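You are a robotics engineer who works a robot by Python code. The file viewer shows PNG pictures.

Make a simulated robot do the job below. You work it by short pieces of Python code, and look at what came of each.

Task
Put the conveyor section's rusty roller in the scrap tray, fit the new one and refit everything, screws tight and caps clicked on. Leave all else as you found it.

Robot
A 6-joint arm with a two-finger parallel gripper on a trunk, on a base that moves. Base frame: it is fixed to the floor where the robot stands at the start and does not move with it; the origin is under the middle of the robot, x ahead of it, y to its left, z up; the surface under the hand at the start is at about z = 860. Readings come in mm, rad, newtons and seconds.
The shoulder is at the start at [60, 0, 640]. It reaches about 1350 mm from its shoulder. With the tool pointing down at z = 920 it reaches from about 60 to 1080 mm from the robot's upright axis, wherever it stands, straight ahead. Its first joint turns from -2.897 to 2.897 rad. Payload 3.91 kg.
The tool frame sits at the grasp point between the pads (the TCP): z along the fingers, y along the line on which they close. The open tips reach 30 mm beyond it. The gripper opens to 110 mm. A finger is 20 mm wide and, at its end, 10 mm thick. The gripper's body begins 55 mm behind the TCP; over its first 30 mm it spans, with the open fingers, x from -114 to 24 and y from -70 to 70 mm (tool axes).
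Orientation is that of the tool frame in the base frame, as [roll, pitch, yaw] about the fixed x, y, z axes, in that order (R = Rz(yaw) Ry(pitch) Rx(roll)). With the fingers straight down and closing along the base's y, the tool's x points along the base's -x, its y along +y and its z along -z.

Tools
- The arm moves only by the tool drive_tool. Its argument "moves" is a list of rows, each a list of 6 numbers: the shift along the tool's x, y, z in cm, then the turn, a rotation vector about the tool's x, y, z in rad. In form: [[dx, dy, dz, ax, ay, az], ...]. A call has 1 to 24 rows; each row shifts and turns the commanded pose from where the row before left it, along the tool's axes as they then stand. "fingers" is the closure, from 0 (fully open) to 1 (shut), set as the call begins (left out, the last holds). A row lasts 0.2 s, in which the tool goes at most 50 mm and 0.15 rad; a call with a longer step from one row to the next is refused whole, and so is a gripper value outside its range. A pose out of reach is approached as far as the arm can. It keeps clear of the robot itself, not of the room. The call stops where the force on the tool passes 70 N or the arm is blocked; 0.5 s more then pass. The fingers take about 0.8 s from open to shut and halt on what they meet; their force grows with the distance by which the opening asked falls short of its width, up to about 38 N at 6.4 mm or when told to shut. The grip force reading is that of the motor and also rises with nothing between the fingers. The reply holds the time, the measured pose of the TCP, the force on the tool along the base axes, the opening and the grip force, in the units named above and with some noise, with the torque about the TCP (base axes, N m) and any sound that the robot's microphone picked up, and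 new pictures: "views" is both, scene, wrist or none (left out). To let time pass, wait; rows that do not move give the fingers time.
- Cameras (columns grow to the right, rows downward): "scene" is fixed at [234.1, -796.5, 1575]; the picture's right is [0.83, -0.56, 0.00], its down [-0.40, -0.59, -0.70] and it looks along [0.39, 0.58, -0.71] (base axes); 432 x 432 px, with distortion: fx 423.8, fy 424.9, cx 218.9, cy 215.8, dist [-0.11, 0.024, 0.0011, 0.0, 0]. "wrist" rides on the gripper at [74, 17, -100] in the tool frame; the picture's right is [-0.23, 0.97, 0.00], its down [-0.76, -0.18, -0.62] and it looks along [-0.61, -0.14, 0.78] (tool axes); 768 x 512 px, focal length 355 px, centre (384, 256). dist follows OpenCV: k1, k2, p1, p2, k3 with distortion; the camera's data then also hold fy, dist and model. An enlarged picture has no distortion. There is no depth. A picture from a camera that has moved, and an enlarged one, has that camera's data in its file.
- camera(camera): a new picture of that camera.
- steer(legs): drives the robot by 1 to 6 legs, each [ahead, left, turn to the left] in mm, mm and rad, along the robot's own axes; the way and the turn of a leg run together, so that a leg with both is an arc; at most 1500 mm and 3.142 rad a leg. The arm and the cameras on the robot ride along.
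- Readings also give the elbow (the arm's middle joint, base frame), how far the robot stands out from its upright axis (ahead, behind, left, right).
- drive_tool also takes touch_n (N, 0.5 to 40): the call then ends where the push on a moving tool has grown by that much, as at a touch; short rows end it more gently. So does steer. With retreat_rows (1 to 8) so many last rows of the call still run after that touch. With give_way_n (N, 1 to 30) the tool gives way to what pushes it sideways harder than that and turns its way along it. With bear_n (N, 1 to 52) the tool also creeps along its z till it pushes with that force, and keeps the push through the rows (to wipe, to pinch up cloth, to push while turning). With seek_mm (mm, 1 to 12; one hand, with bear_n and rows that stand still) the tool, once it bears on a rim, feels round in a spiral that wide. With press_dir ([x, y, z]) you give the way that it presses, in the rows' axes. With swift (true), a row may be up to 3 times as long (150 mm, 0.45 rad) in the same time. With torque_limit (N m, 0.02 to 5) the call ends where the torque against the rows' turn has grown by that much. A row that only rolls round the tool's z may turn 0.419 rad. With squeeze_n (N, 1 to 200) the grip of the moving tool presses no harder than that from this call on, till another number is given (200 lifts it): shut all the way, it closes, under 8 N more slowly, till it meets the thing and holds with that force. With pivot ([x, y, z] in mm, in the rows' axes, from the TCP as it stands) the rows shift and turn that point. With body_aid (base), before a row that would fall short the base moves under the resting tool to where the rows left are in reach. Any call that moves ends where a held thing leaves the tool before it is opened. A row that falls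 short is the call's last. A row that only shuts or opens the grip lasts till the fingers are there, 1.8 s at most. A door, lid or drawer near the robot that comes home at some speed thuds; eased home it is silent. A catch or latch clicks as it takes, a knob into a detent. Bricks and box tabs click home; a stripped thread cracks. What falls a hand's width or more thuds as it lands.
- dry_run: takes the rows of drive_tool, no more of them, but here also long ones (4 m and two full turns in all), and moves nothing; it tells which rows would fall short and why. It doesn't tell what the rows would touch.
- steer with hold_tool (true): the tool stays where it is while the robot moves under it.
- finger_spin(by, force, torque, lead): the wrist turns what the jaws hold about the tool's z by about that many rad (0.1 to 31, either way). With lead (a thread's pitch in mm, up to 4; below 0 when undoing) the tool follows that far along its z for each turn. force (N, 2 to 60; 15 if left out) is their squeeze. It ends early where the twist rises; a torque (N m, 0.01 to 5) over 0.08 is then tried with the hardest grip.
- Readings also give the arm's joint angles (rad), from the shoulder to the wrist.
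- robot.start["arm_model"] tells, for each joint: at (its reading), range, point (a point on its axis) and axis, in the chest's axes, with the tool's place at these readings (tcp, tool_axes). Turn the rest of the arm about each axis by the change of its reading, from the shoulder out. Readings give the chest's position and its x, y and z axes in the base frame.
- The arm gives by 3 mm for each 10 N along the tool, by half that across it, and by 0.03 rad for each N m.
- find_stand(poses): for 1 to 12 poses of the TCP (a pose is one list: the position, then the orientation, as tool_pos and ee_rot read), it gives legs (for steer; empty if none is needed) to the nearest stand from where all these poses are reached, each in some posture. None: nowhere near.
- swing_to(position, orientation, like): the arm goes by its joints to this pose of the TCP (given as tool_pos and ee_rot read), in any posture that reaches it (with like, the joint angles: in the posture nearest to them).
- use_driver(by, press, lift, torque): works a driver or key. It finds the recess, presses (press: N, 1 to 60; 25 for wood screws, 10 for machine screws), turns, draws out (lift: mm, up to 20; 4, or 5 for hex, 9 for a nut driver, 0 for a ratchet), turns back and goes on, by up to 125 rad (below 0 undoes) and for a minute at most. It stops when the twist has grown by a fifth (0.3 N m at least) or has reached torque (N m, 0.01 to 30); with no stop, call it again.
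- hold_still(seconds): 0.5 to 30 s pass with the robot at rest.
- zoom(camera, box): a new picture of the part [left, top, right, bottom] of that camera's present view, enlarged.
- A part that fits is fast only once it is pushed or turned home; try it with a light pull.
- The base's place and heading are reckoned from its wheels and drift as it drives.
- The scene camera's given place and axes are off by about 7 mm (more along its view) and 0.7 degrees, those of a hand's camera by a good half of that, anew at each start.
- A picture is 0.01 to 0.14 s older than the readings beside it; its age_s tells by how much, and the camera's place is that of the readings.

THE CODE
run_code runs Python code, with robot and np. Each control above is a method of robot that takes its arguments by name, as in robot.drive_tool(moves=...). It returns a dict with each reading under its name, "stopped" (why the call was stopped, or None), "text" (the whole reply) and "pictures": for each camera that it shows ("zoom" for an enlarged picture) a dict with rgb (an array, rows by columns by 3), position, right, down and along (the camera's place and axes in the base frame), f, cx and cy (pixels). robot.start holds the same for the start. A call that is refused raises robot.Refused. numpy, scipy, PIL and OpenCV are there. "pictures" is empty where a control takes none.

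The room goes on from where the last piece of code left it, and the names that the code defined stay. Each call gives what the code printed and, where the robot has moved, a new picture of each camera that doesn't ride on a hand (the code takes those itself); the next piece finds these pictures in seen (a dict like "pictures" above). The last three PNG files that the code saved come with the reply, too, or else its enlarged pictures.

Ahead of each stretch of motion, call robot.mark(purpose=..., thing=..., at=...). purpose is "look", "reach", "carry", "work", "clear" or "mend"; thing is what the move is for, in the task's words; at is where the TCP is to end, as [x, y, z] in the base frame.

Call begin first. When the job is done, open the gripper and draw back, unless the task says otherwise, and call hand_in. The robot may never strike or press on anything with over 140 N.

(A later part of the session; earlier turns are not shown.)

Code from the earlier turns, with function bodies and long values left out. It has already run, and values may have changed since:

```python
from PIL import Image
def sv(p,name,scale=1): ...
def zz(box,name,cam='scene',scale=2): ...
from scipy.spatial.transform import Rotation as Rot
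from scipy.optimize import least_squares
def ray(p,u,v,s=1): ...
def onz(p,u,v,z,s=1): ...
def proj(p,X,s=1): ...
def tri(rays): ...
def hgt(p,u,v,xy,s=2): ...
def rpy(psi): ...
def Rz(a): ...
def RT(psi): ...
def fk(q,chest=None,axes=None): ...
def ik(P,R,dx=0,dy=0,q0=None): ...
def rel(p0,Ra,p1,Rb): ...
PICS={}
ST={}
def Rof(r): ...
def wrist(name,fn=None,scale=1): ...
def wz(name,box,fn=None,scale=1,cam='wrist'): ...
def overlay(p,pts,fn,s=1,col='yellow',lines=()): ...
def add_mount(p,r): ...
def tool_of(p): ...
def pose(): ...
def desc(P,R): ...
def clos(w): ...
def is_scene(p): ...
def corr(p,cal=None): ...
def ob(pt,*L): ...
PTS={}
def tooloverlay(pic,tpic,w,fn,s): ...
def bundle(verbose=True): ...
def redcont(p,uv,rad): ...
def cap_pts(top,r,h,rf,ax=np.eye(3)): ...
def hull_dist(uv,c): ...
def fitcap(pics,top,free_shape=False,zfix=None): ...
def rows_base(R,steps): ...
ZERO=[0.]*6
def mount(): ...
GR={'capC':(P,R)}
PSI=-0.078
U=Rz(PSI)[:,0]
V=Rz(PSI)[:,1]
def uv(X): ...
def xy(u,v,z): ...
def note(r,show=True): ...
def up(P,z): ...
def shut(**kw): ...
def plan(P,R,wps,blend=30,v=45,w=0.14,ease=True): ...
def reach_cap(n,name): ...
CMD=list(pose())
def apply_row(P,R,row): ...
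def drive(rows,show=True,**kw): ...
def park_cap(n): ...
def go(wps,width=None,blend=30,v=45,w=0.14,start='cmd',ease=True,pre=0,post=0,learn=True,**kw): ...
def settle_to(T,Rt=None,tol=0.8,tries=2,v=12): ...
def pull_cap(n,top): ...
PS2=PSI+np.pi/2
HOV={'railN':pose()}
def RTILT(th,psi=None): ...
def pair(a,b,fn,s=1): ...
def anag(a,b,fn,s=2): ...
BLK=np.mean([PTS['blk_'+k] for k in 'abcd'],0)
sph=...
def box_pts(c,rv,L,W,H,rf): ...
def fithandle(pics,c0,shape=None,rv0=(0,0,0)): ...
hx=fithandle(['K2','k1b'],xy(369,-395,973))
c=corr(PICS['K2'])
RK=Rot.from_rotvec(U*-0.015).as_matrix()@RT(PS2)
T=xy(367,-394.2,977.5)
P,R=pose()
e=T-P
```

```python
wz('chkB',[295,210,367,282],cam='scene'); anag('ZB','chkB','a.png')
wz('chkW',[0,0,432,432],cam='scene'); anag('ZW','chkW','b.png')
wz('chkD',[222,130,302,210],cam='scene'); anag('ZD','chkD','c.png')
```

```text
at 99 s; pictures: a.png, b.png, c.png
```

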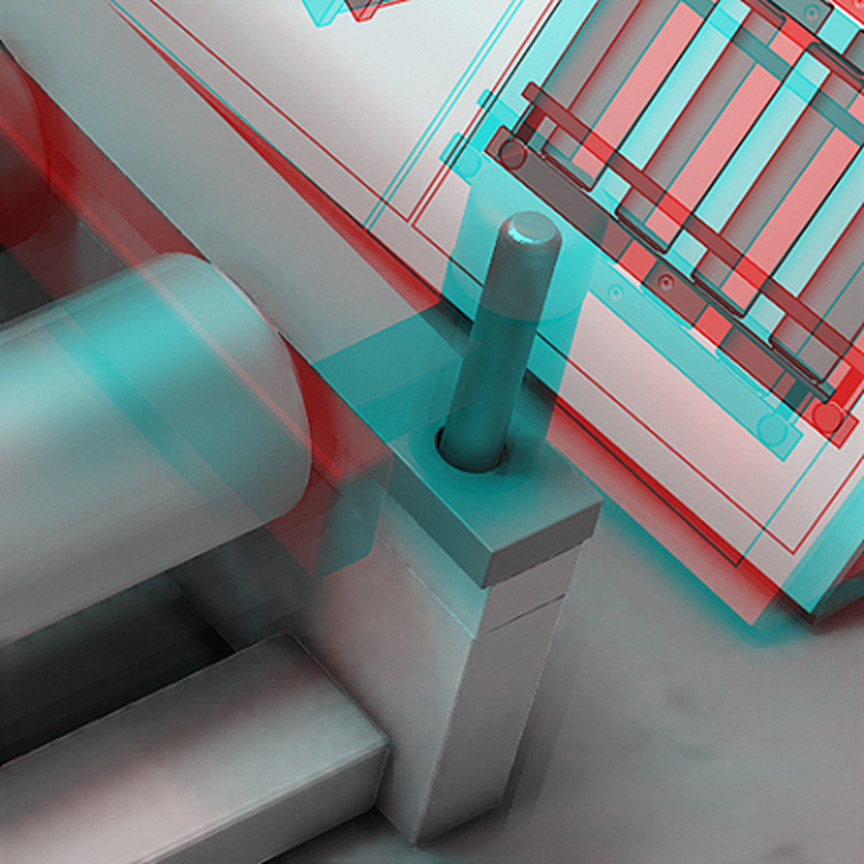

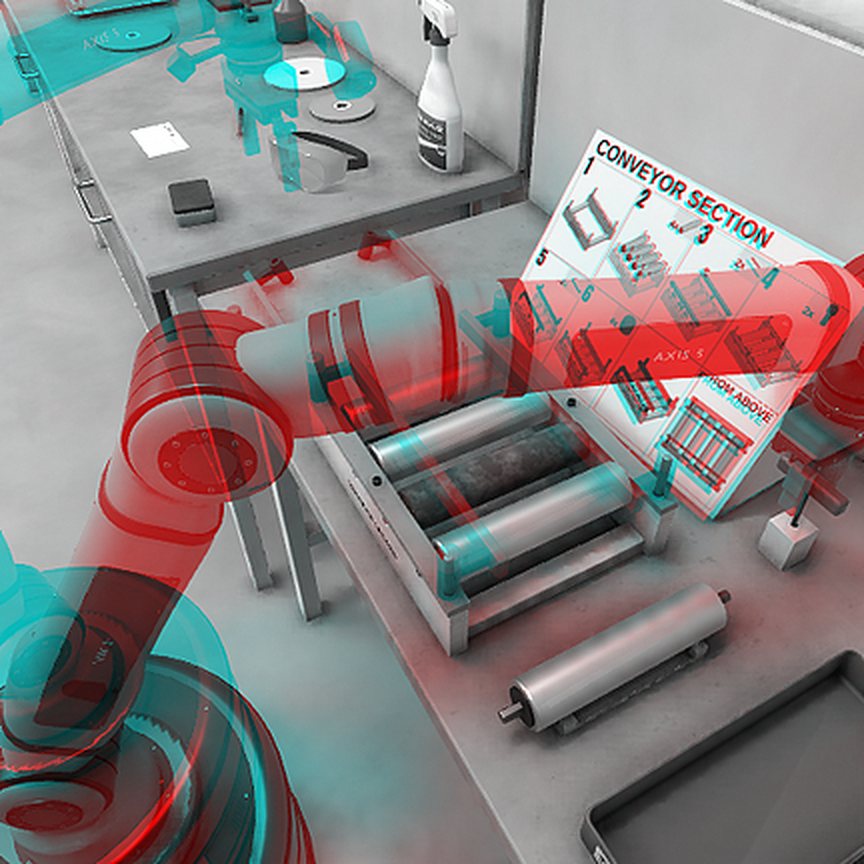

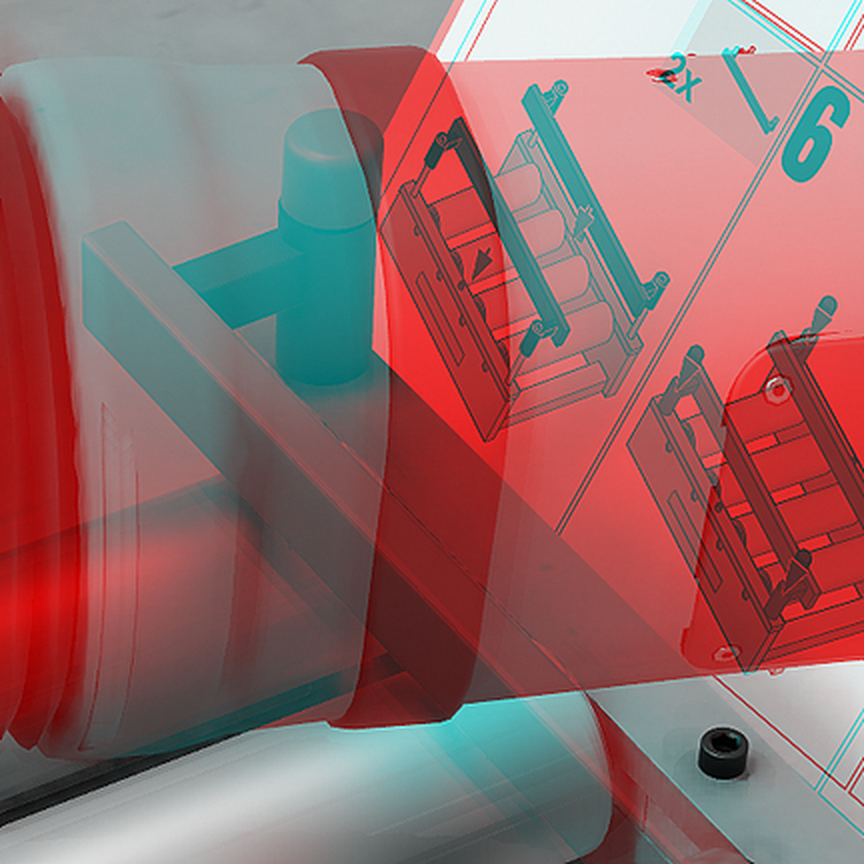

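```python
r=drive([ZERO]*2,fingers=1.0); GR['key']=pose(); print(desc(*GR['key']),uv(GR['key'][0]))
wz('k3',[270,40,540,220]); wz('k3s',[360,210,432,292],cam='scene')
assert 12<r['gripper_width']<19
P,R=pose()
robot.mark(purpose='carry',thing='hex key out of its stand',at=up(P,1040).tolist())
r=drive(rows_base(CMD[1],[-CMD[1][:,2]*5]*12),touch_n=8)
print(desc(*pose()),uv(pose()[0]))
wz('k4',[290,70,470,190],'a.png',1.5); wz('k4s',[360,200,432,282],'b.png',2,cam='scene');
```

```text
t 99.7 pos [824.8, -554.7, 977.6] rot [-3.135, -0.01, -1.644] F [-1.3, 0.8, 1.9] T [0.21, -0.18, 0.09] w 15.2 g 38.4 
   > mean force: [-0.84, -0.14, 1.57]
    meas-cmd [-0.21  0.14  0.91  3.68 -6.53  5.41]
P [824.76, -554.46, 978.41] psi 1.4981 zaxis [0.0054, -0.0113, -0.9999] [ 366.78 -394.07  978.41]
t 102.6 pos [823.9, -553.8, 1038.9] rot [-3.139, -0.018, -1.646] F [0.4, -0.7, -0.4] T [-0.01, 0.02, -0.01] w 15.2 g 38.1 
    meas-cmd [-0.35  1.5   1.68 -1.15 -2.08  2.85]
P [824.69, -552.2, 1039.17] psi 1.4956 zaxis [0.001, -0.0161, -0.9999] [ 366.54 -391.83 1039.17]
at 103 s; pictures: scene, a.png, b.png
```

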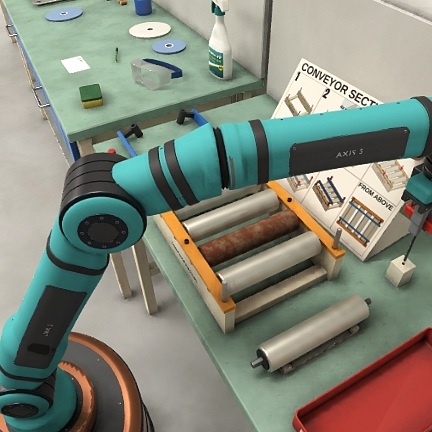

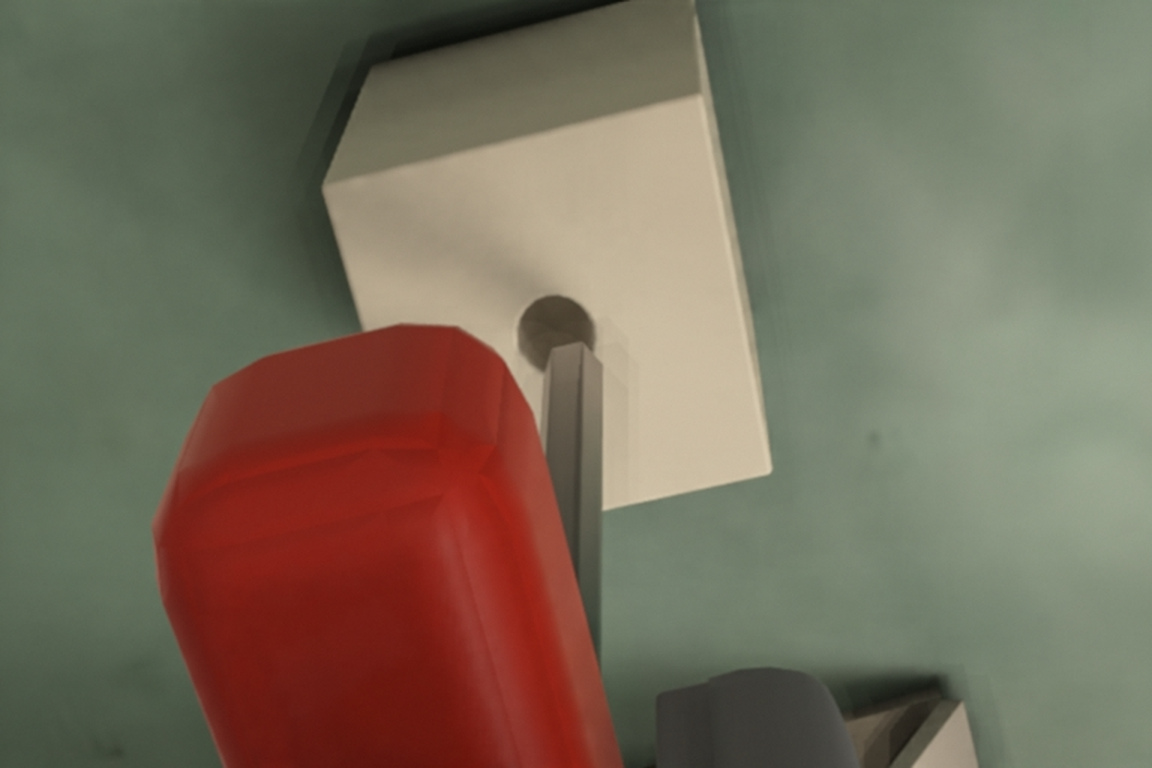

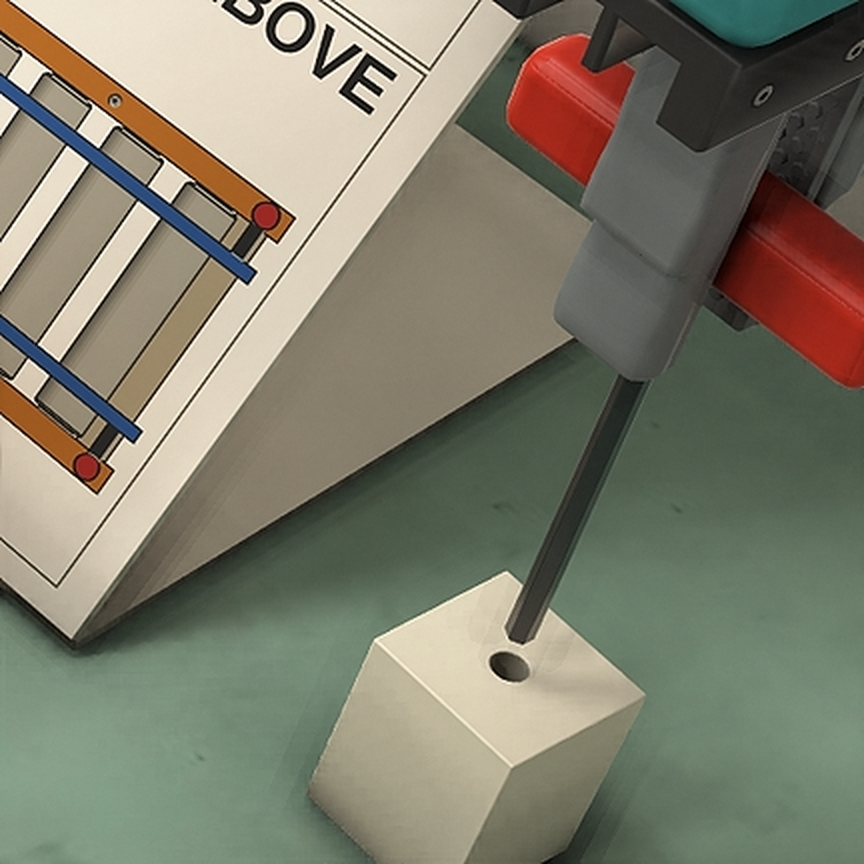

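```python
ob('hole',('k4',556,335,1.5),('k4s',509,666,2))
ob('blk_a',('k4',702,95,1.5),('k4s',512,767,2)); ob('blk_b',('k4',772,470,1.5)); ob('blk_c',('k4',322,186,1.5))
bundle(False); print('hole',uv(PTS['hole']))
X,e=tri([ray(corr(PICS['k4']),572.5,370.5,1.5),ray(corr(PICS['k4s']),520,633,2)])
P,R=tool_of(PICS['k4']); print(uv(X),e,'tool',R.T@(X-P))
TIP=R.T@(X-P)
# shaft line in tool frame from the two picture planes
def plane(p,a,b,s):
    o,d1=ray(p,*a,s);_,d2=ray(p,*b,s); n=np.cross(d1,d2); return o,n/np.linalg.norm(n)
o1,n1=plane(corr(PICS['k4']),(602,363),(600,650),1.5); o2,n2=plane(corr(PICS['k4s']),(520,633),(632,384),2)
d=np.cross(n1,n2); d/=np.linalg.norm(d); d=R.T@d; print('shaft dir in tool',d*np.sign(d[2])*1000)
wz('k4z',[345,105,405,145],'a.png',1); wz('k4sz',[392,245,424,277],'b.png',2,cam='scene');
```

```text
{'w': array([ 4.4 , -1.4 ,  7.86,  0.24, -9.  , -3.55]), 's': array([-8.64, -0.79, -1.98,  6.37, -9.98,  0.18])} {'g': array([ 9.78,  0.94, 30.18])} [0.29 0.45 0.57 2.26 1.59 1.2  1.96 1.95 0.9  2.07 2.17 1.34 0.12 0.16 0.47]
  res screwN wA1f [1.99 0.04]
  res barF_RI wB1 [-1.73 -2.17]
  res barF_RI pB [1.07 2.75]
  res barF_RO pB [1.66 1.14]
  res rN_L_bot_out ZC [-1.18  1.88]
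  res blk_a k1 [-3.03  2.19]
  res blk_b k1 [-2.78  1.16]
  res blk_c k1 [-2.9   1.61]
  res blk_a k4 [ 1.61 -1.62]
  res blk_c k4 [ 1.51 -1.33]
  res [-10.  -22.9  30. ] w2F [-0.24  1.63]
rms 0.7381382123467073
hole [ 369.58 -394.31  908.85]
[ 367.69 -394.25  920.16] [0.14157832101525536, 0.14157832101533854] tool [  0.52  -0.89 119.04]
shaft dir in tool [  2.85  -7.5  999.97]
at 103 s; pictures: a.png, b.png
```

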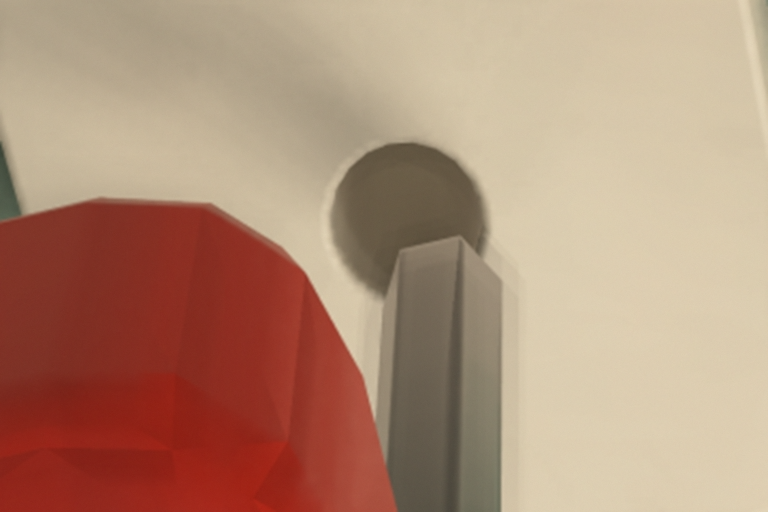

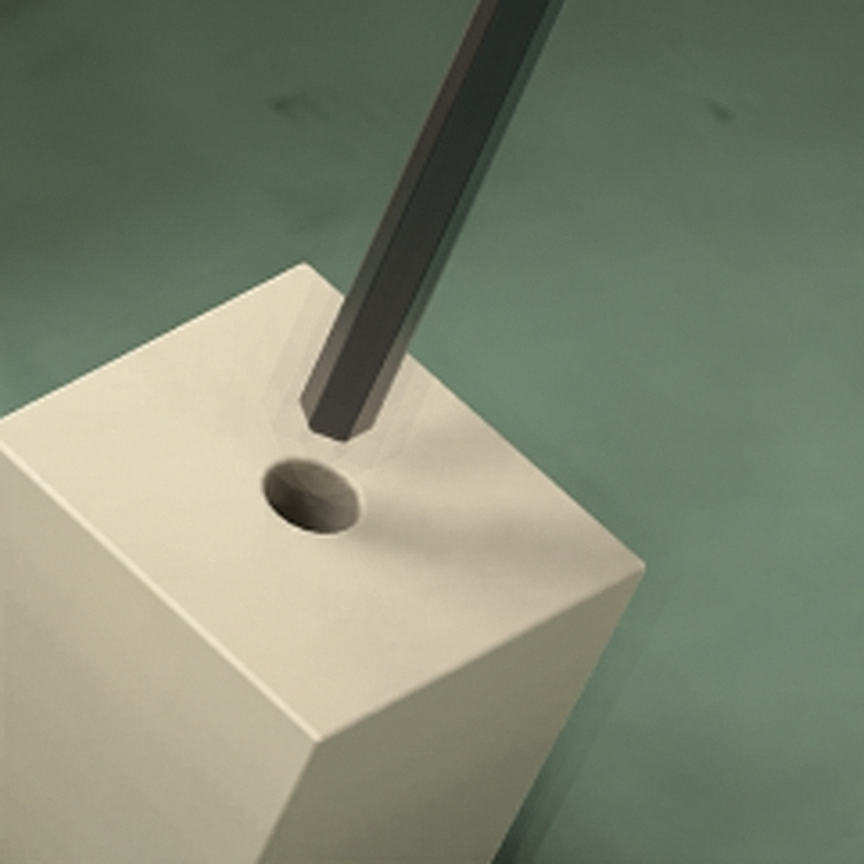

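```python
HOV['key']=pose()
def over(X,h,Rt): return np.array(X,float)+[0,0,h]-Rt@TIP
SF=PTS['screwF'].copy(); SN=PTS['screwN'].copy()
T=over(SF,8,RT(PS2))
robot.mark(purpose='carry',thing='hex key to the far screw',at=T.tolist())
r=go([(xy(335,-375,1092),RT(PS2)),(up(T,1100),RT(PS2)),(T,None,18)],blend=30,v=40,post=1)
wz('sF1',[345,105,405,145],'a.png',1); wz('sF1s',[274,176,306,208],'b.png',2,cam='scene'); wz('icon',[395,135,432,175],'c.png',1.5,cam='scene');
```

```text
t 105.8 pos [726.9, -304.0, 1075.2] rot [-3.138, 0.002, -1.648] F [0.6, 0.6, -0.3] T [0.03, 0.0, 0.01] w 15.2 g 38.2 
    meas-cmd [ 1.36  1.95  0.23 -0.15 -1.03  2.92]
  rows 12 P [726.89, -304.8, 1074.71] psi 1.4957 zaxis [0.001, -0.0001, -1.0] uv [ 249.76 -152.8  1074.71]
at 106 s; pictures: scene, a.png, b.png, c.png
```

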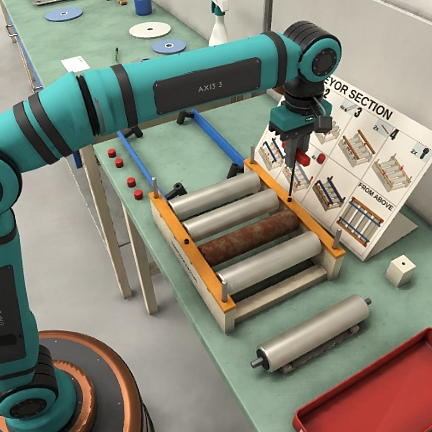

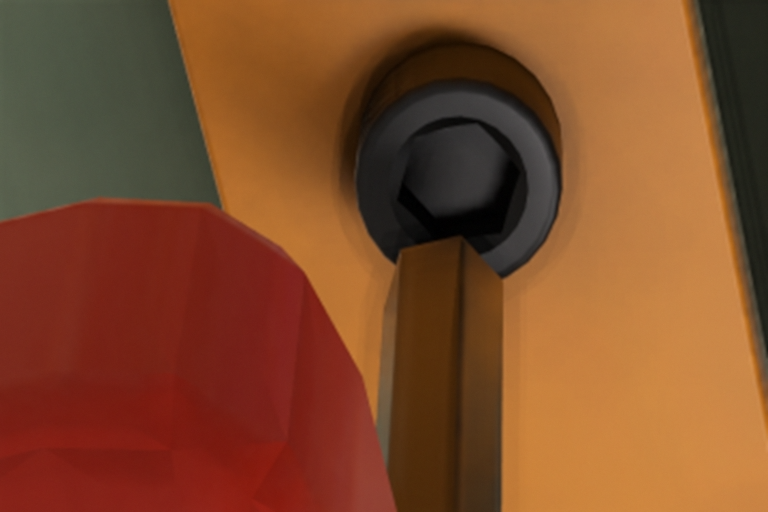

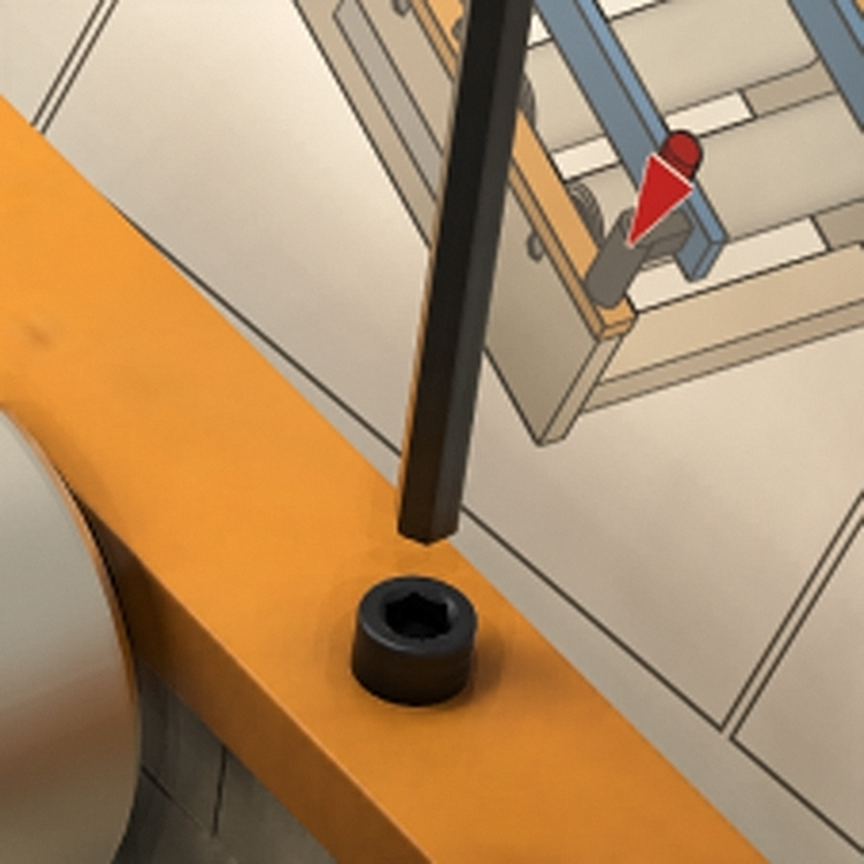

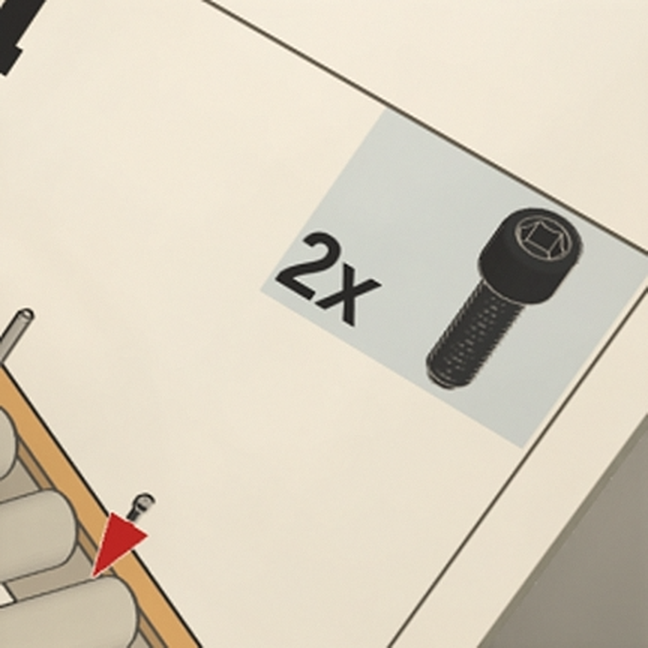

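```python
def tip_head(w,s,hw,hs,tw=(443,297),ts=None,ss=2):
    H,e=tri([ray(corr(PICS[w]),*hw,1),ray(corr(PICS[s]),*hs,ss)])
    Tp,e2=tri([ray(corr(PICS[w]),*tw,1),ray(corr(PICS[s]),*ts,ss)])
    P,R=tool_of(PICS[w])
    print('head',uv(H),np.round(e,2),'tip',uv(Tp),np.round(e2,2),'tip in tool',R.T@(Tp-P),'head-tip (uv)',uv(H)-uv(Tp))
    return H,Tp
H,Tp=tip_head('sF1','sF1s',(459,188),(417,615),ts=(429,520))
```

```text
head [ 249.21 -155.09  948.52] [0.48 0.48] tip [ 250.39 -153.2   957.05] [0.31 0.31] tip in tool [  0.4   -0.51 117.66] head-tip (uv) [-1.19 -1.88 -8.54]
at 106 s; pictures: none, as the robot has not moved
```

```python
TIP=np.array([0.45,-0.7,118.3])
e=(H-Tp)*np.array([.8,.8,0])+[0,0,-3]
drive(rows_base(CMD[1],[e])); print(desc(*pose()),uv(pose()[0]))
wz('sF2',[345,105,405,145]); 
robot.mark(purpose='work',thing='undo far screw',at=(pose()[0]).tolist())
t0=ST['r']['clock']
r=note(robot.use_driver(by=-45,press=10,lift=5)); print(r['text'])
P,R=pose(); print(desc(P,R),uv(P),'tip',uv(P+R@TIP))
wz('sF3',[345,105,405,145],'a.png',1); wz('sF3s',[274,176,306,208],'b.png',2,cam='scene');
```

```text
t 106.3 pos [726.3, -306.3, 1072.4] rot [-3.14, -0.001, -1.649] F [-0.2, -0.1, 0.2] T [0.0, -0.02, 0.0] w 15.2 g 38.2 
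    meas-cmd [ 1.21  0.49  1.06 -1.08  0.07  1.79]
P [726.15, -307.01, 1072.62] psi 1.4949 zaxis [0.0, -0.0011, -1.0] [ 249.19 -155.06 1072.62]
t 168.9 pos [728.9, -307.9, 1068.5] rot [3.13, 0.019, 1.804] F [-0.7, 0.7, 0.6] T [0.03, 0.0, -0.04] w 15.2 g 38.1 STOP
   > mean force: [0.04, 0.01, 3.07]
   > turned: 0.0
   > stopped: the bit has found no recess
clock: 168.9
tool_pos: [728.9, -307.9, 1068.5]
ee_rot: [3.13, 0.019, 1.804]
ft_force: [-0.7, 0.7, 0.6]
mean force: [0.04, 0.01, 3.07]
torque: [0.03, 0.0, -0.04]
gripper_width: 15.2
grip_force: 38.1
joint angles: [0.152, 0.129, 0.0, 1.428, -0.014, 1.564, 1.183]
elbow: [177.9, -223.4, 1220.6]
robot x, y, heading: [-0.5, -199.9, -0.001]
stands out: [788.0, 305.0, 305.0, 305.0]
chest position: [62.8, -203.5, 638.6]
chest axes: [[1.0, -0.0008, -0.0035], [0.0008, 1.0, 0.0004], [0.0035, -0.0004, 1.0]]
turned: 0.0
stopped: the bit has found no recess
P [729.15, -308.65, 1067.45] psi -1.3341 zaxis [0.0157, -0.0173, -0.9997] [ 252.31 -156.46 1067.45] tip [ 253.51 -158.15  949.17]
at 169 s; pictures: scene, a.png, b.png
```

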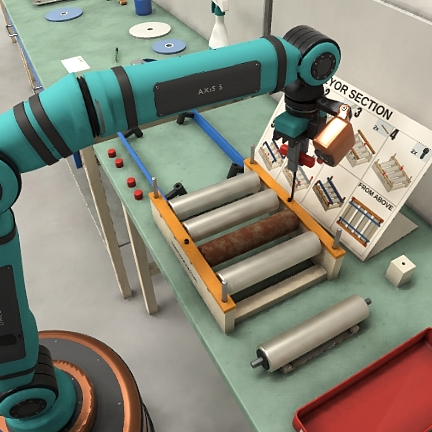

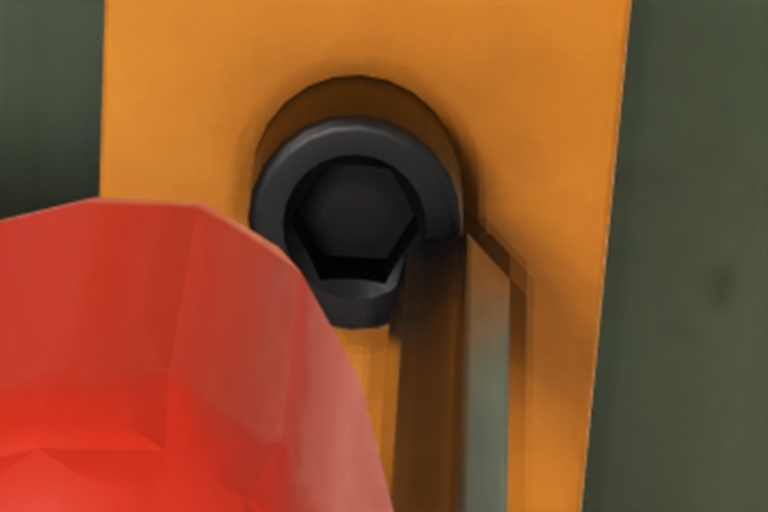

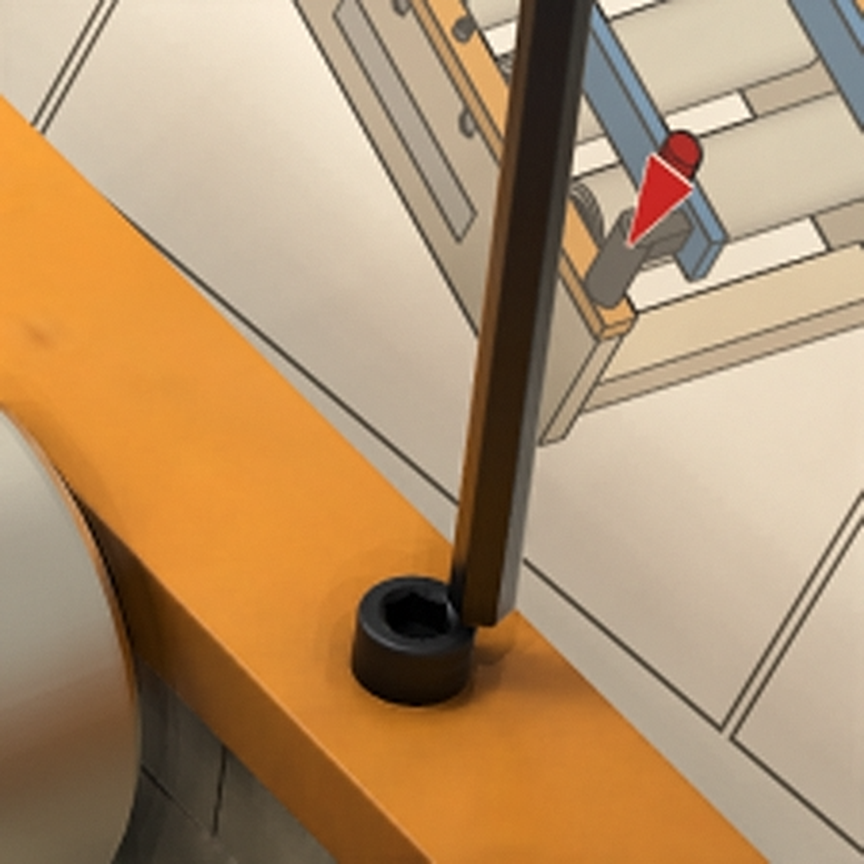

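```python
def up_img(name,box,fn,k):
    im=Image.fromarray(PICS[name]['rgb'].astype(np.uint8)).crop(box)
    a=np.asarray(im).astype(float)/255; a=np.clip(a**0.55*1.15,0,1)
    Image.fromarray((a*255).astype(np.uint8)).resize((im.width*k,im.height*k),Image.BICUBIC).save(fn)
up_img('sF3',(230,60,550,380),'a.png',3)
up_img('sF1',(320,30,640,350),'b.png',3)
up_img('sF2',(320,30,640,350),'c.png',3)
```

```text
at 169 s; pictures: a.png, b.png, c.png
```

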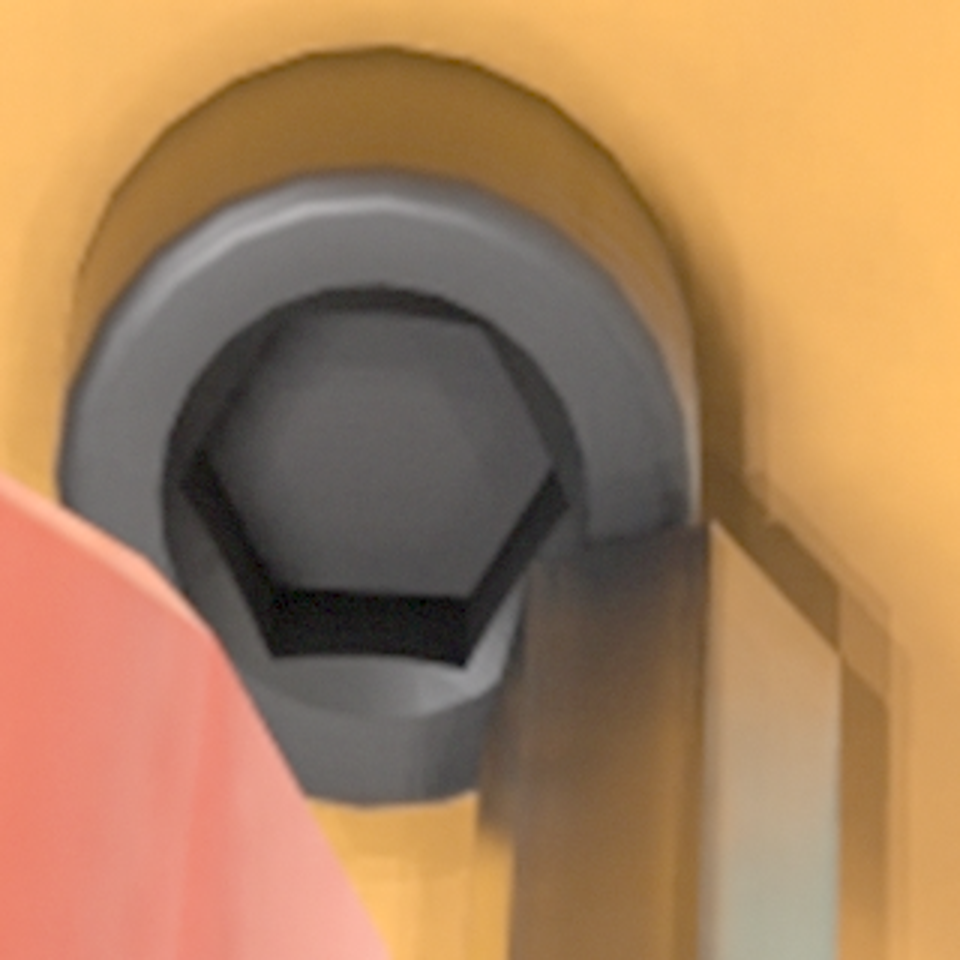

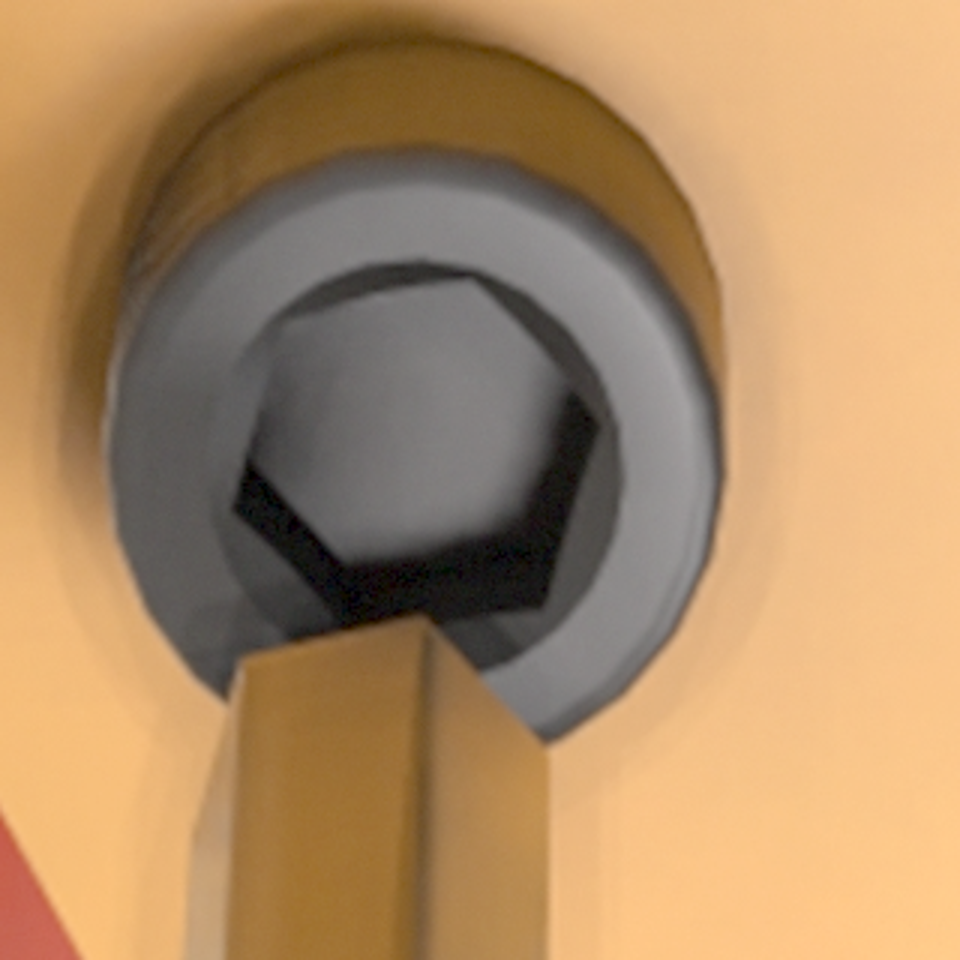

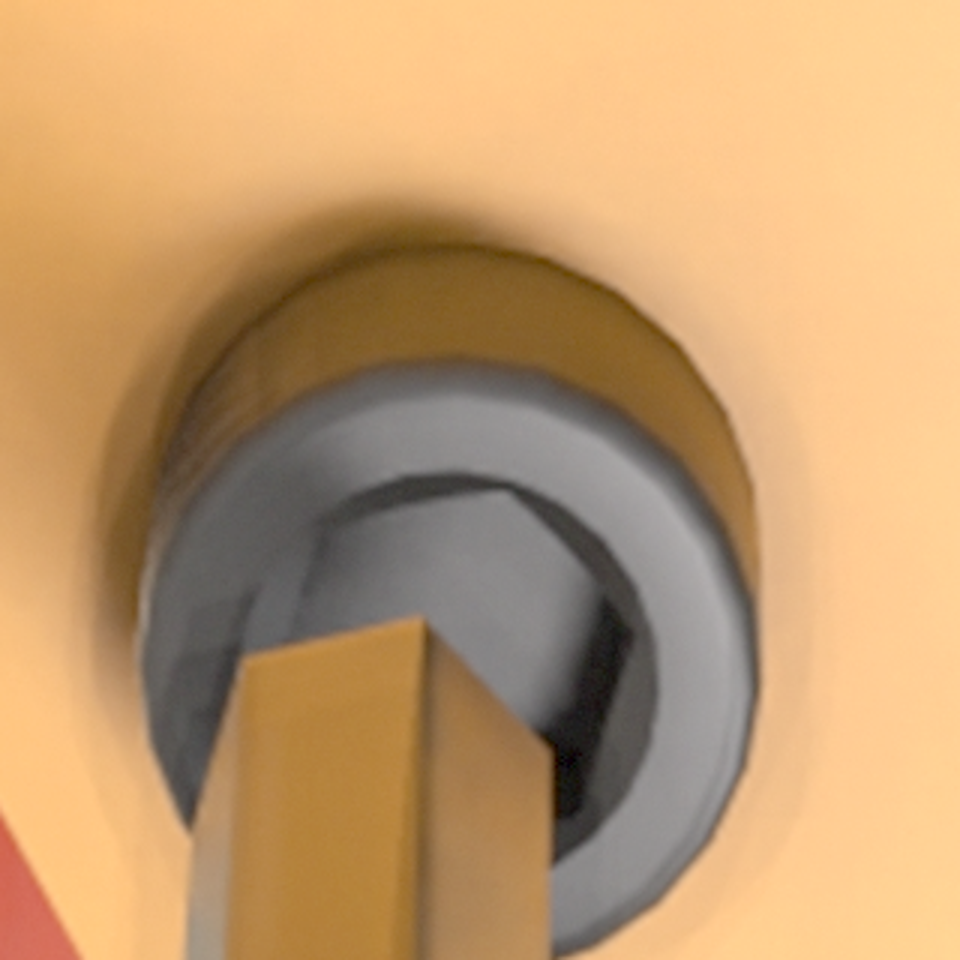

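```python
H,Tp=tip_head('sF3','sF3s',(355,225),(417,615),tw=(450,295),ts=(484,601))
def pix_tool(name,u,v,zt,s=1):
    P,R=tool_of(PICS[name]); o,d=ray(corr(PICS[name]),u,v,s); o=R.T@(o-P); d=R.T@d; return o+d*(zt-o[2])/d[2]
print(pix_tool('sF3',450,295,118.3),pix_tool('sF3',355,225,118.3))
TIP=pix_tool('sF3',450,295,118.3)
P,R=pose(); Hw=P+R@pix_tool('sF3',355,225,118.4); print(uv(Hw))
CMD[0],CMD[1]=pose()
PS3=PS2-np.pi
robot.mark(purpose='mend',thing='centre hex key over far screw',at=over(Hw,2,RT(PS3)).tolist())
r=go([(P+[0,0,4],R),(over(Hw,3,RT(PS3)),RT(PS3))],blend=2,v=5,w=0.15,learn=False,ease=False,post=1)
wz('sF4',[345,105,405,145]); up_img('sF4',(290,100,610,420),'a.png',3); wz('sF4s',[274,176,306,208],'b.png',2,cam='scene');
P,R=pose(); print('tip',uv(P+R@TIP))
```

```text
head [ 248.95 -155.12  948.94] [0.31 0.31] tip [ 253.58 -157.53  950.33] [0.2 0.2] tip in tool [  1.    -0.43 117.13] head-tip (uv) [-4.63  2.41 -1.39]
[  0.46  -0.43 118.3 ] [  4.53  -3.9  118.3 ]
[ 249.21 -155.3   948.95]
t 170.0 pos [724.5, -308.7, 1070.3] rot [-3.142, -0.001, 1.491] F [-0.2, -0.9, 0.3] T [-0.05, -0.02, 0.01] w 15.2 g 38.0 
    meas-cmd [-1.22  0.07 -0.37 -1.12 -0.14 -4.15]
  rows 4 P [725.31, -307.67, 1069.88] psi -1.6529 zaxis [0.0001, -0.0011, -1.0] uv [ 248.41 -155.78 1069.88]
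tip [ 248.01 -155.45  951.58]
at 170 s; pictures: scene, a.png, b.png
```

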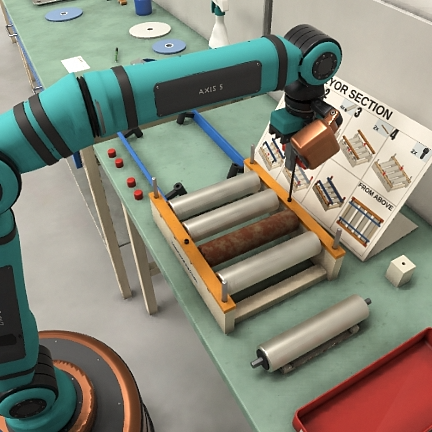

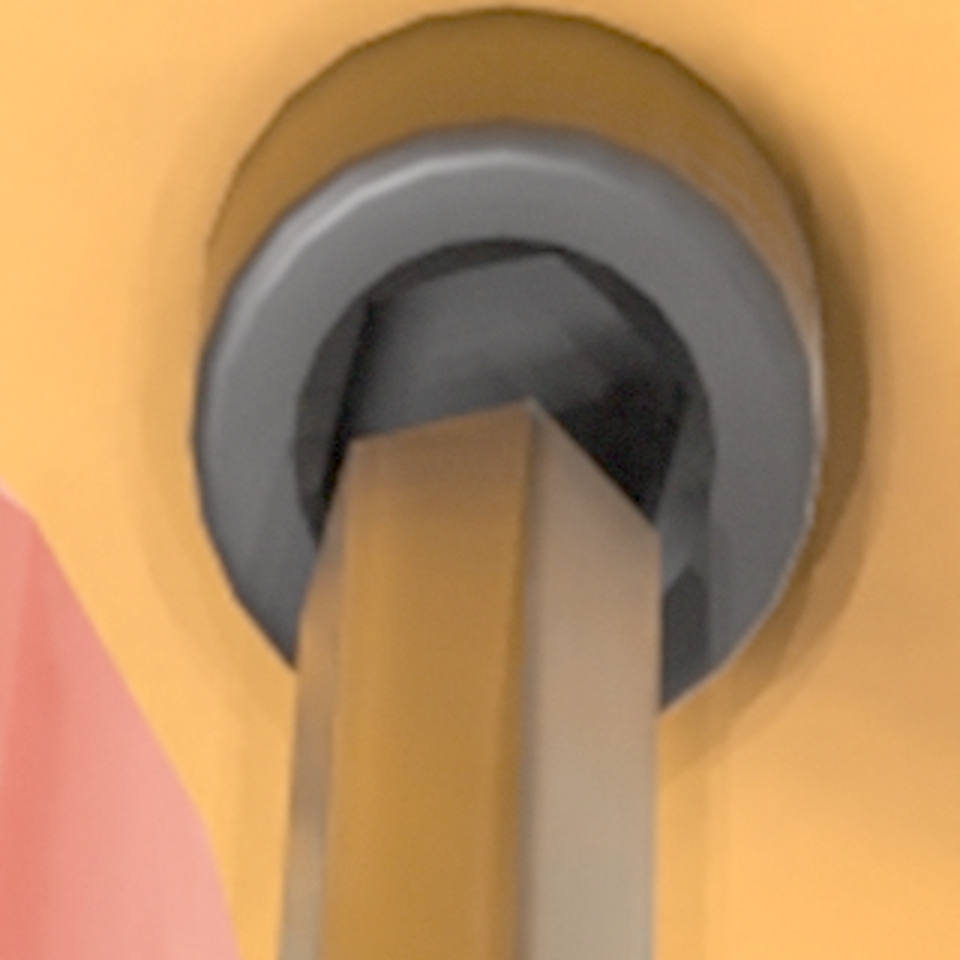

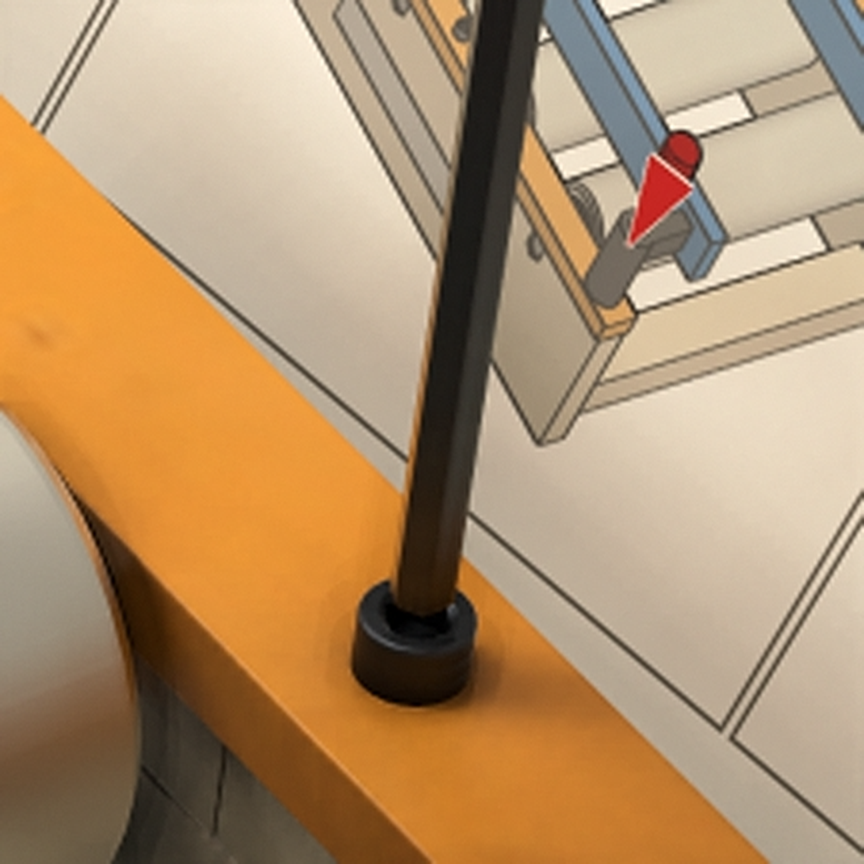

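```python
H,Tp=tip_head('sF4','sF4s',(458.3,250),(417,615),tw=(449.5,294),ts=(426,590))
for h in (2,2.6,3.2): print(h,pix_tool('sF4',458.3,250,118.3+h)-pix_tool('sF4',449.5,294,118.3))
```

```text
head [ 248.74 -154.62  948.59] [0.19 0.19] tip [ 248.35 -155.43  952.19] [0.37 0.37] tip in tool [  0.48  -0.08 117.69] head-tip (uv) [ 0.39  0.81 -3.6 ]
2 [1.22 0.68 2.  ]
2.6 [1.03 0.62 2.6 ]
3.2 [0.84 0.56 3.2 ]
at 170 s; pictures: none, as the robot has not moved
```

```python
robot.mark(purpose='work',thing='set hex key into far screw',at=(pose()[0]+[0,0,-6]).tolist())
e=U*0.55+V*0.9
r=drive(rows_base(CMD[1],[e*.6+[0,0,-.5],e*.4+[0,0,-.7]]+[[0,0,-.8]]*10),touch_n=5)
P,R=pose(); print(desc(P,R),'tip',uv(P+R@TIP))
wz('sF5',[345,105,405,145]); up_img('sF5',(290,100,610,420),'a.png',3); wz('sF5s',[274,176,306,208],'b.png',2,cam='scene');
```

```text
t 172.1 pos [726.2, -305.0, 1067.2] rot [3.14, -0.005, 1.491] F [0.1, 0.1, 1.4] T [0.05, -0.02, 0.0] w 15.2 g 38.0 STOP
   > stopped in row 8: the force on the tool changed by as much as was asked; the commanded pose now lies on the row's line, as far along as the tool got
    meas-cmd [-0.62  0.49  0.    3.32 -5.27 -1.29]
P [726.54, -306.39, 1067.74] psi -1.6501 zaxis [0.0053, 0.0033, -1.0] tip [ 249.69 -153.52  949.44]
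at 172 s; pictures: scene, a.png, b.png
```

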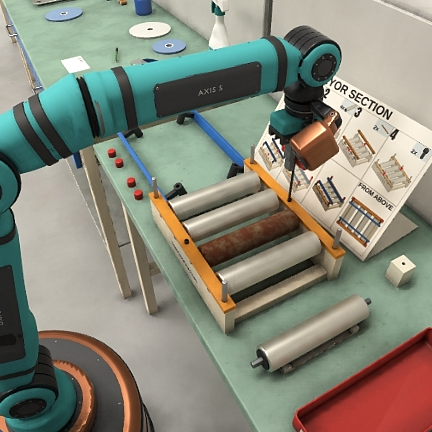

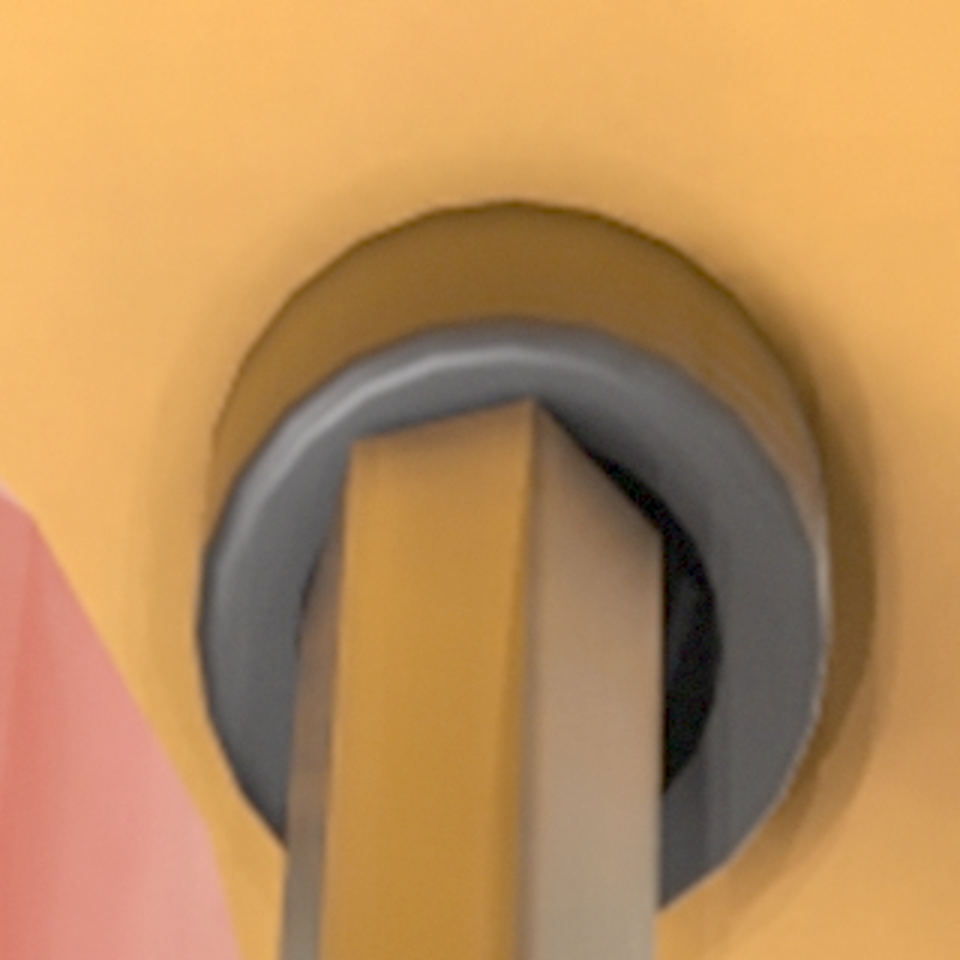

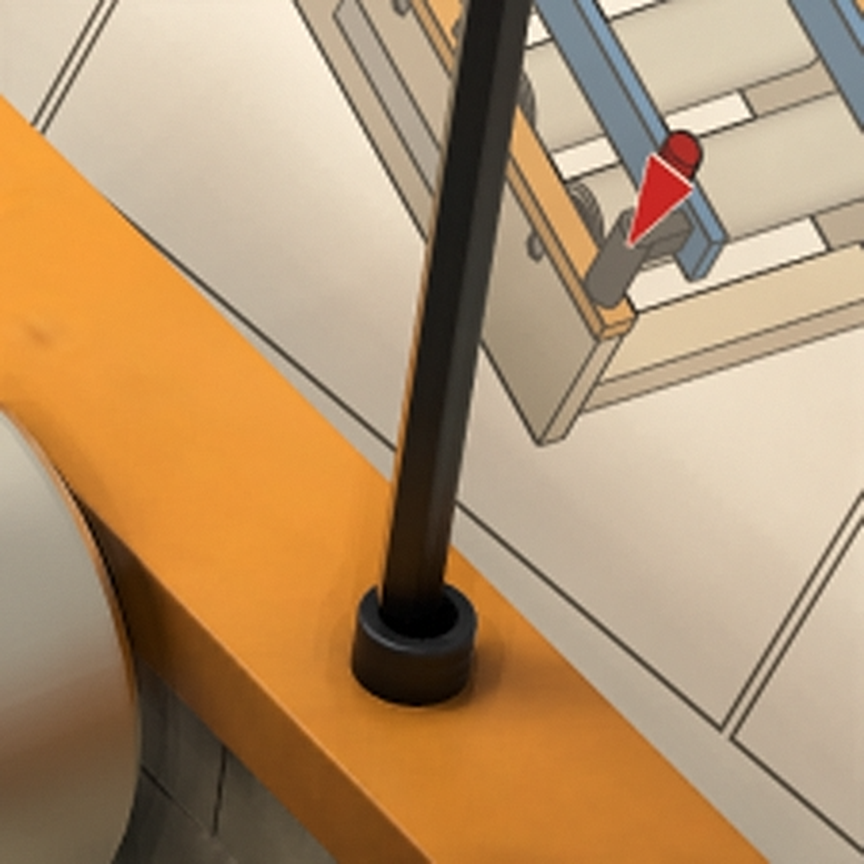

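```python
d=pix_tool('sF5',460.7,315,118.3)-pix_tool('sF5',450,294,118.3); print(d)
row=[float(d[0]/10*.65),float(d[1]/10*.65),0,0,0,0]
r=drive([row,row]+[ZERO]*4,bear_n=4)
P,R=pose(); print(desc(P,R),'tip',uv(P+R@TIP))
wz('sF6',[345,105,405,145]); up_img('sF6',(290,100,610,420),'a.png',3); wz('sF6s',[274,176,306,208],'b.png',2,cam='scene');
```

```text
[-1.05  0.25  0.  ]
t 173.4 pos [727.7, -306.9, 1065.1] rot [-3.138, 0.003, 1.491] F [-0.2, 0.1, 2.6] T [0.0, 0.03, -0.03] w 15.2 g 38.0 
   > mean force: [-0.23, 0.51, 3.06]
    meas-cmd [-0.04  0.83  0.   -1.49  1.59 -2.89]
P [727.33, -307.43, 1067.04] psi -1.6517 zaxis [-0.0016, -0.0015, -1.0] tip [ 249.8  -155.12  948.74]
at 173 s; pictures: scene, a.png, b.png
```

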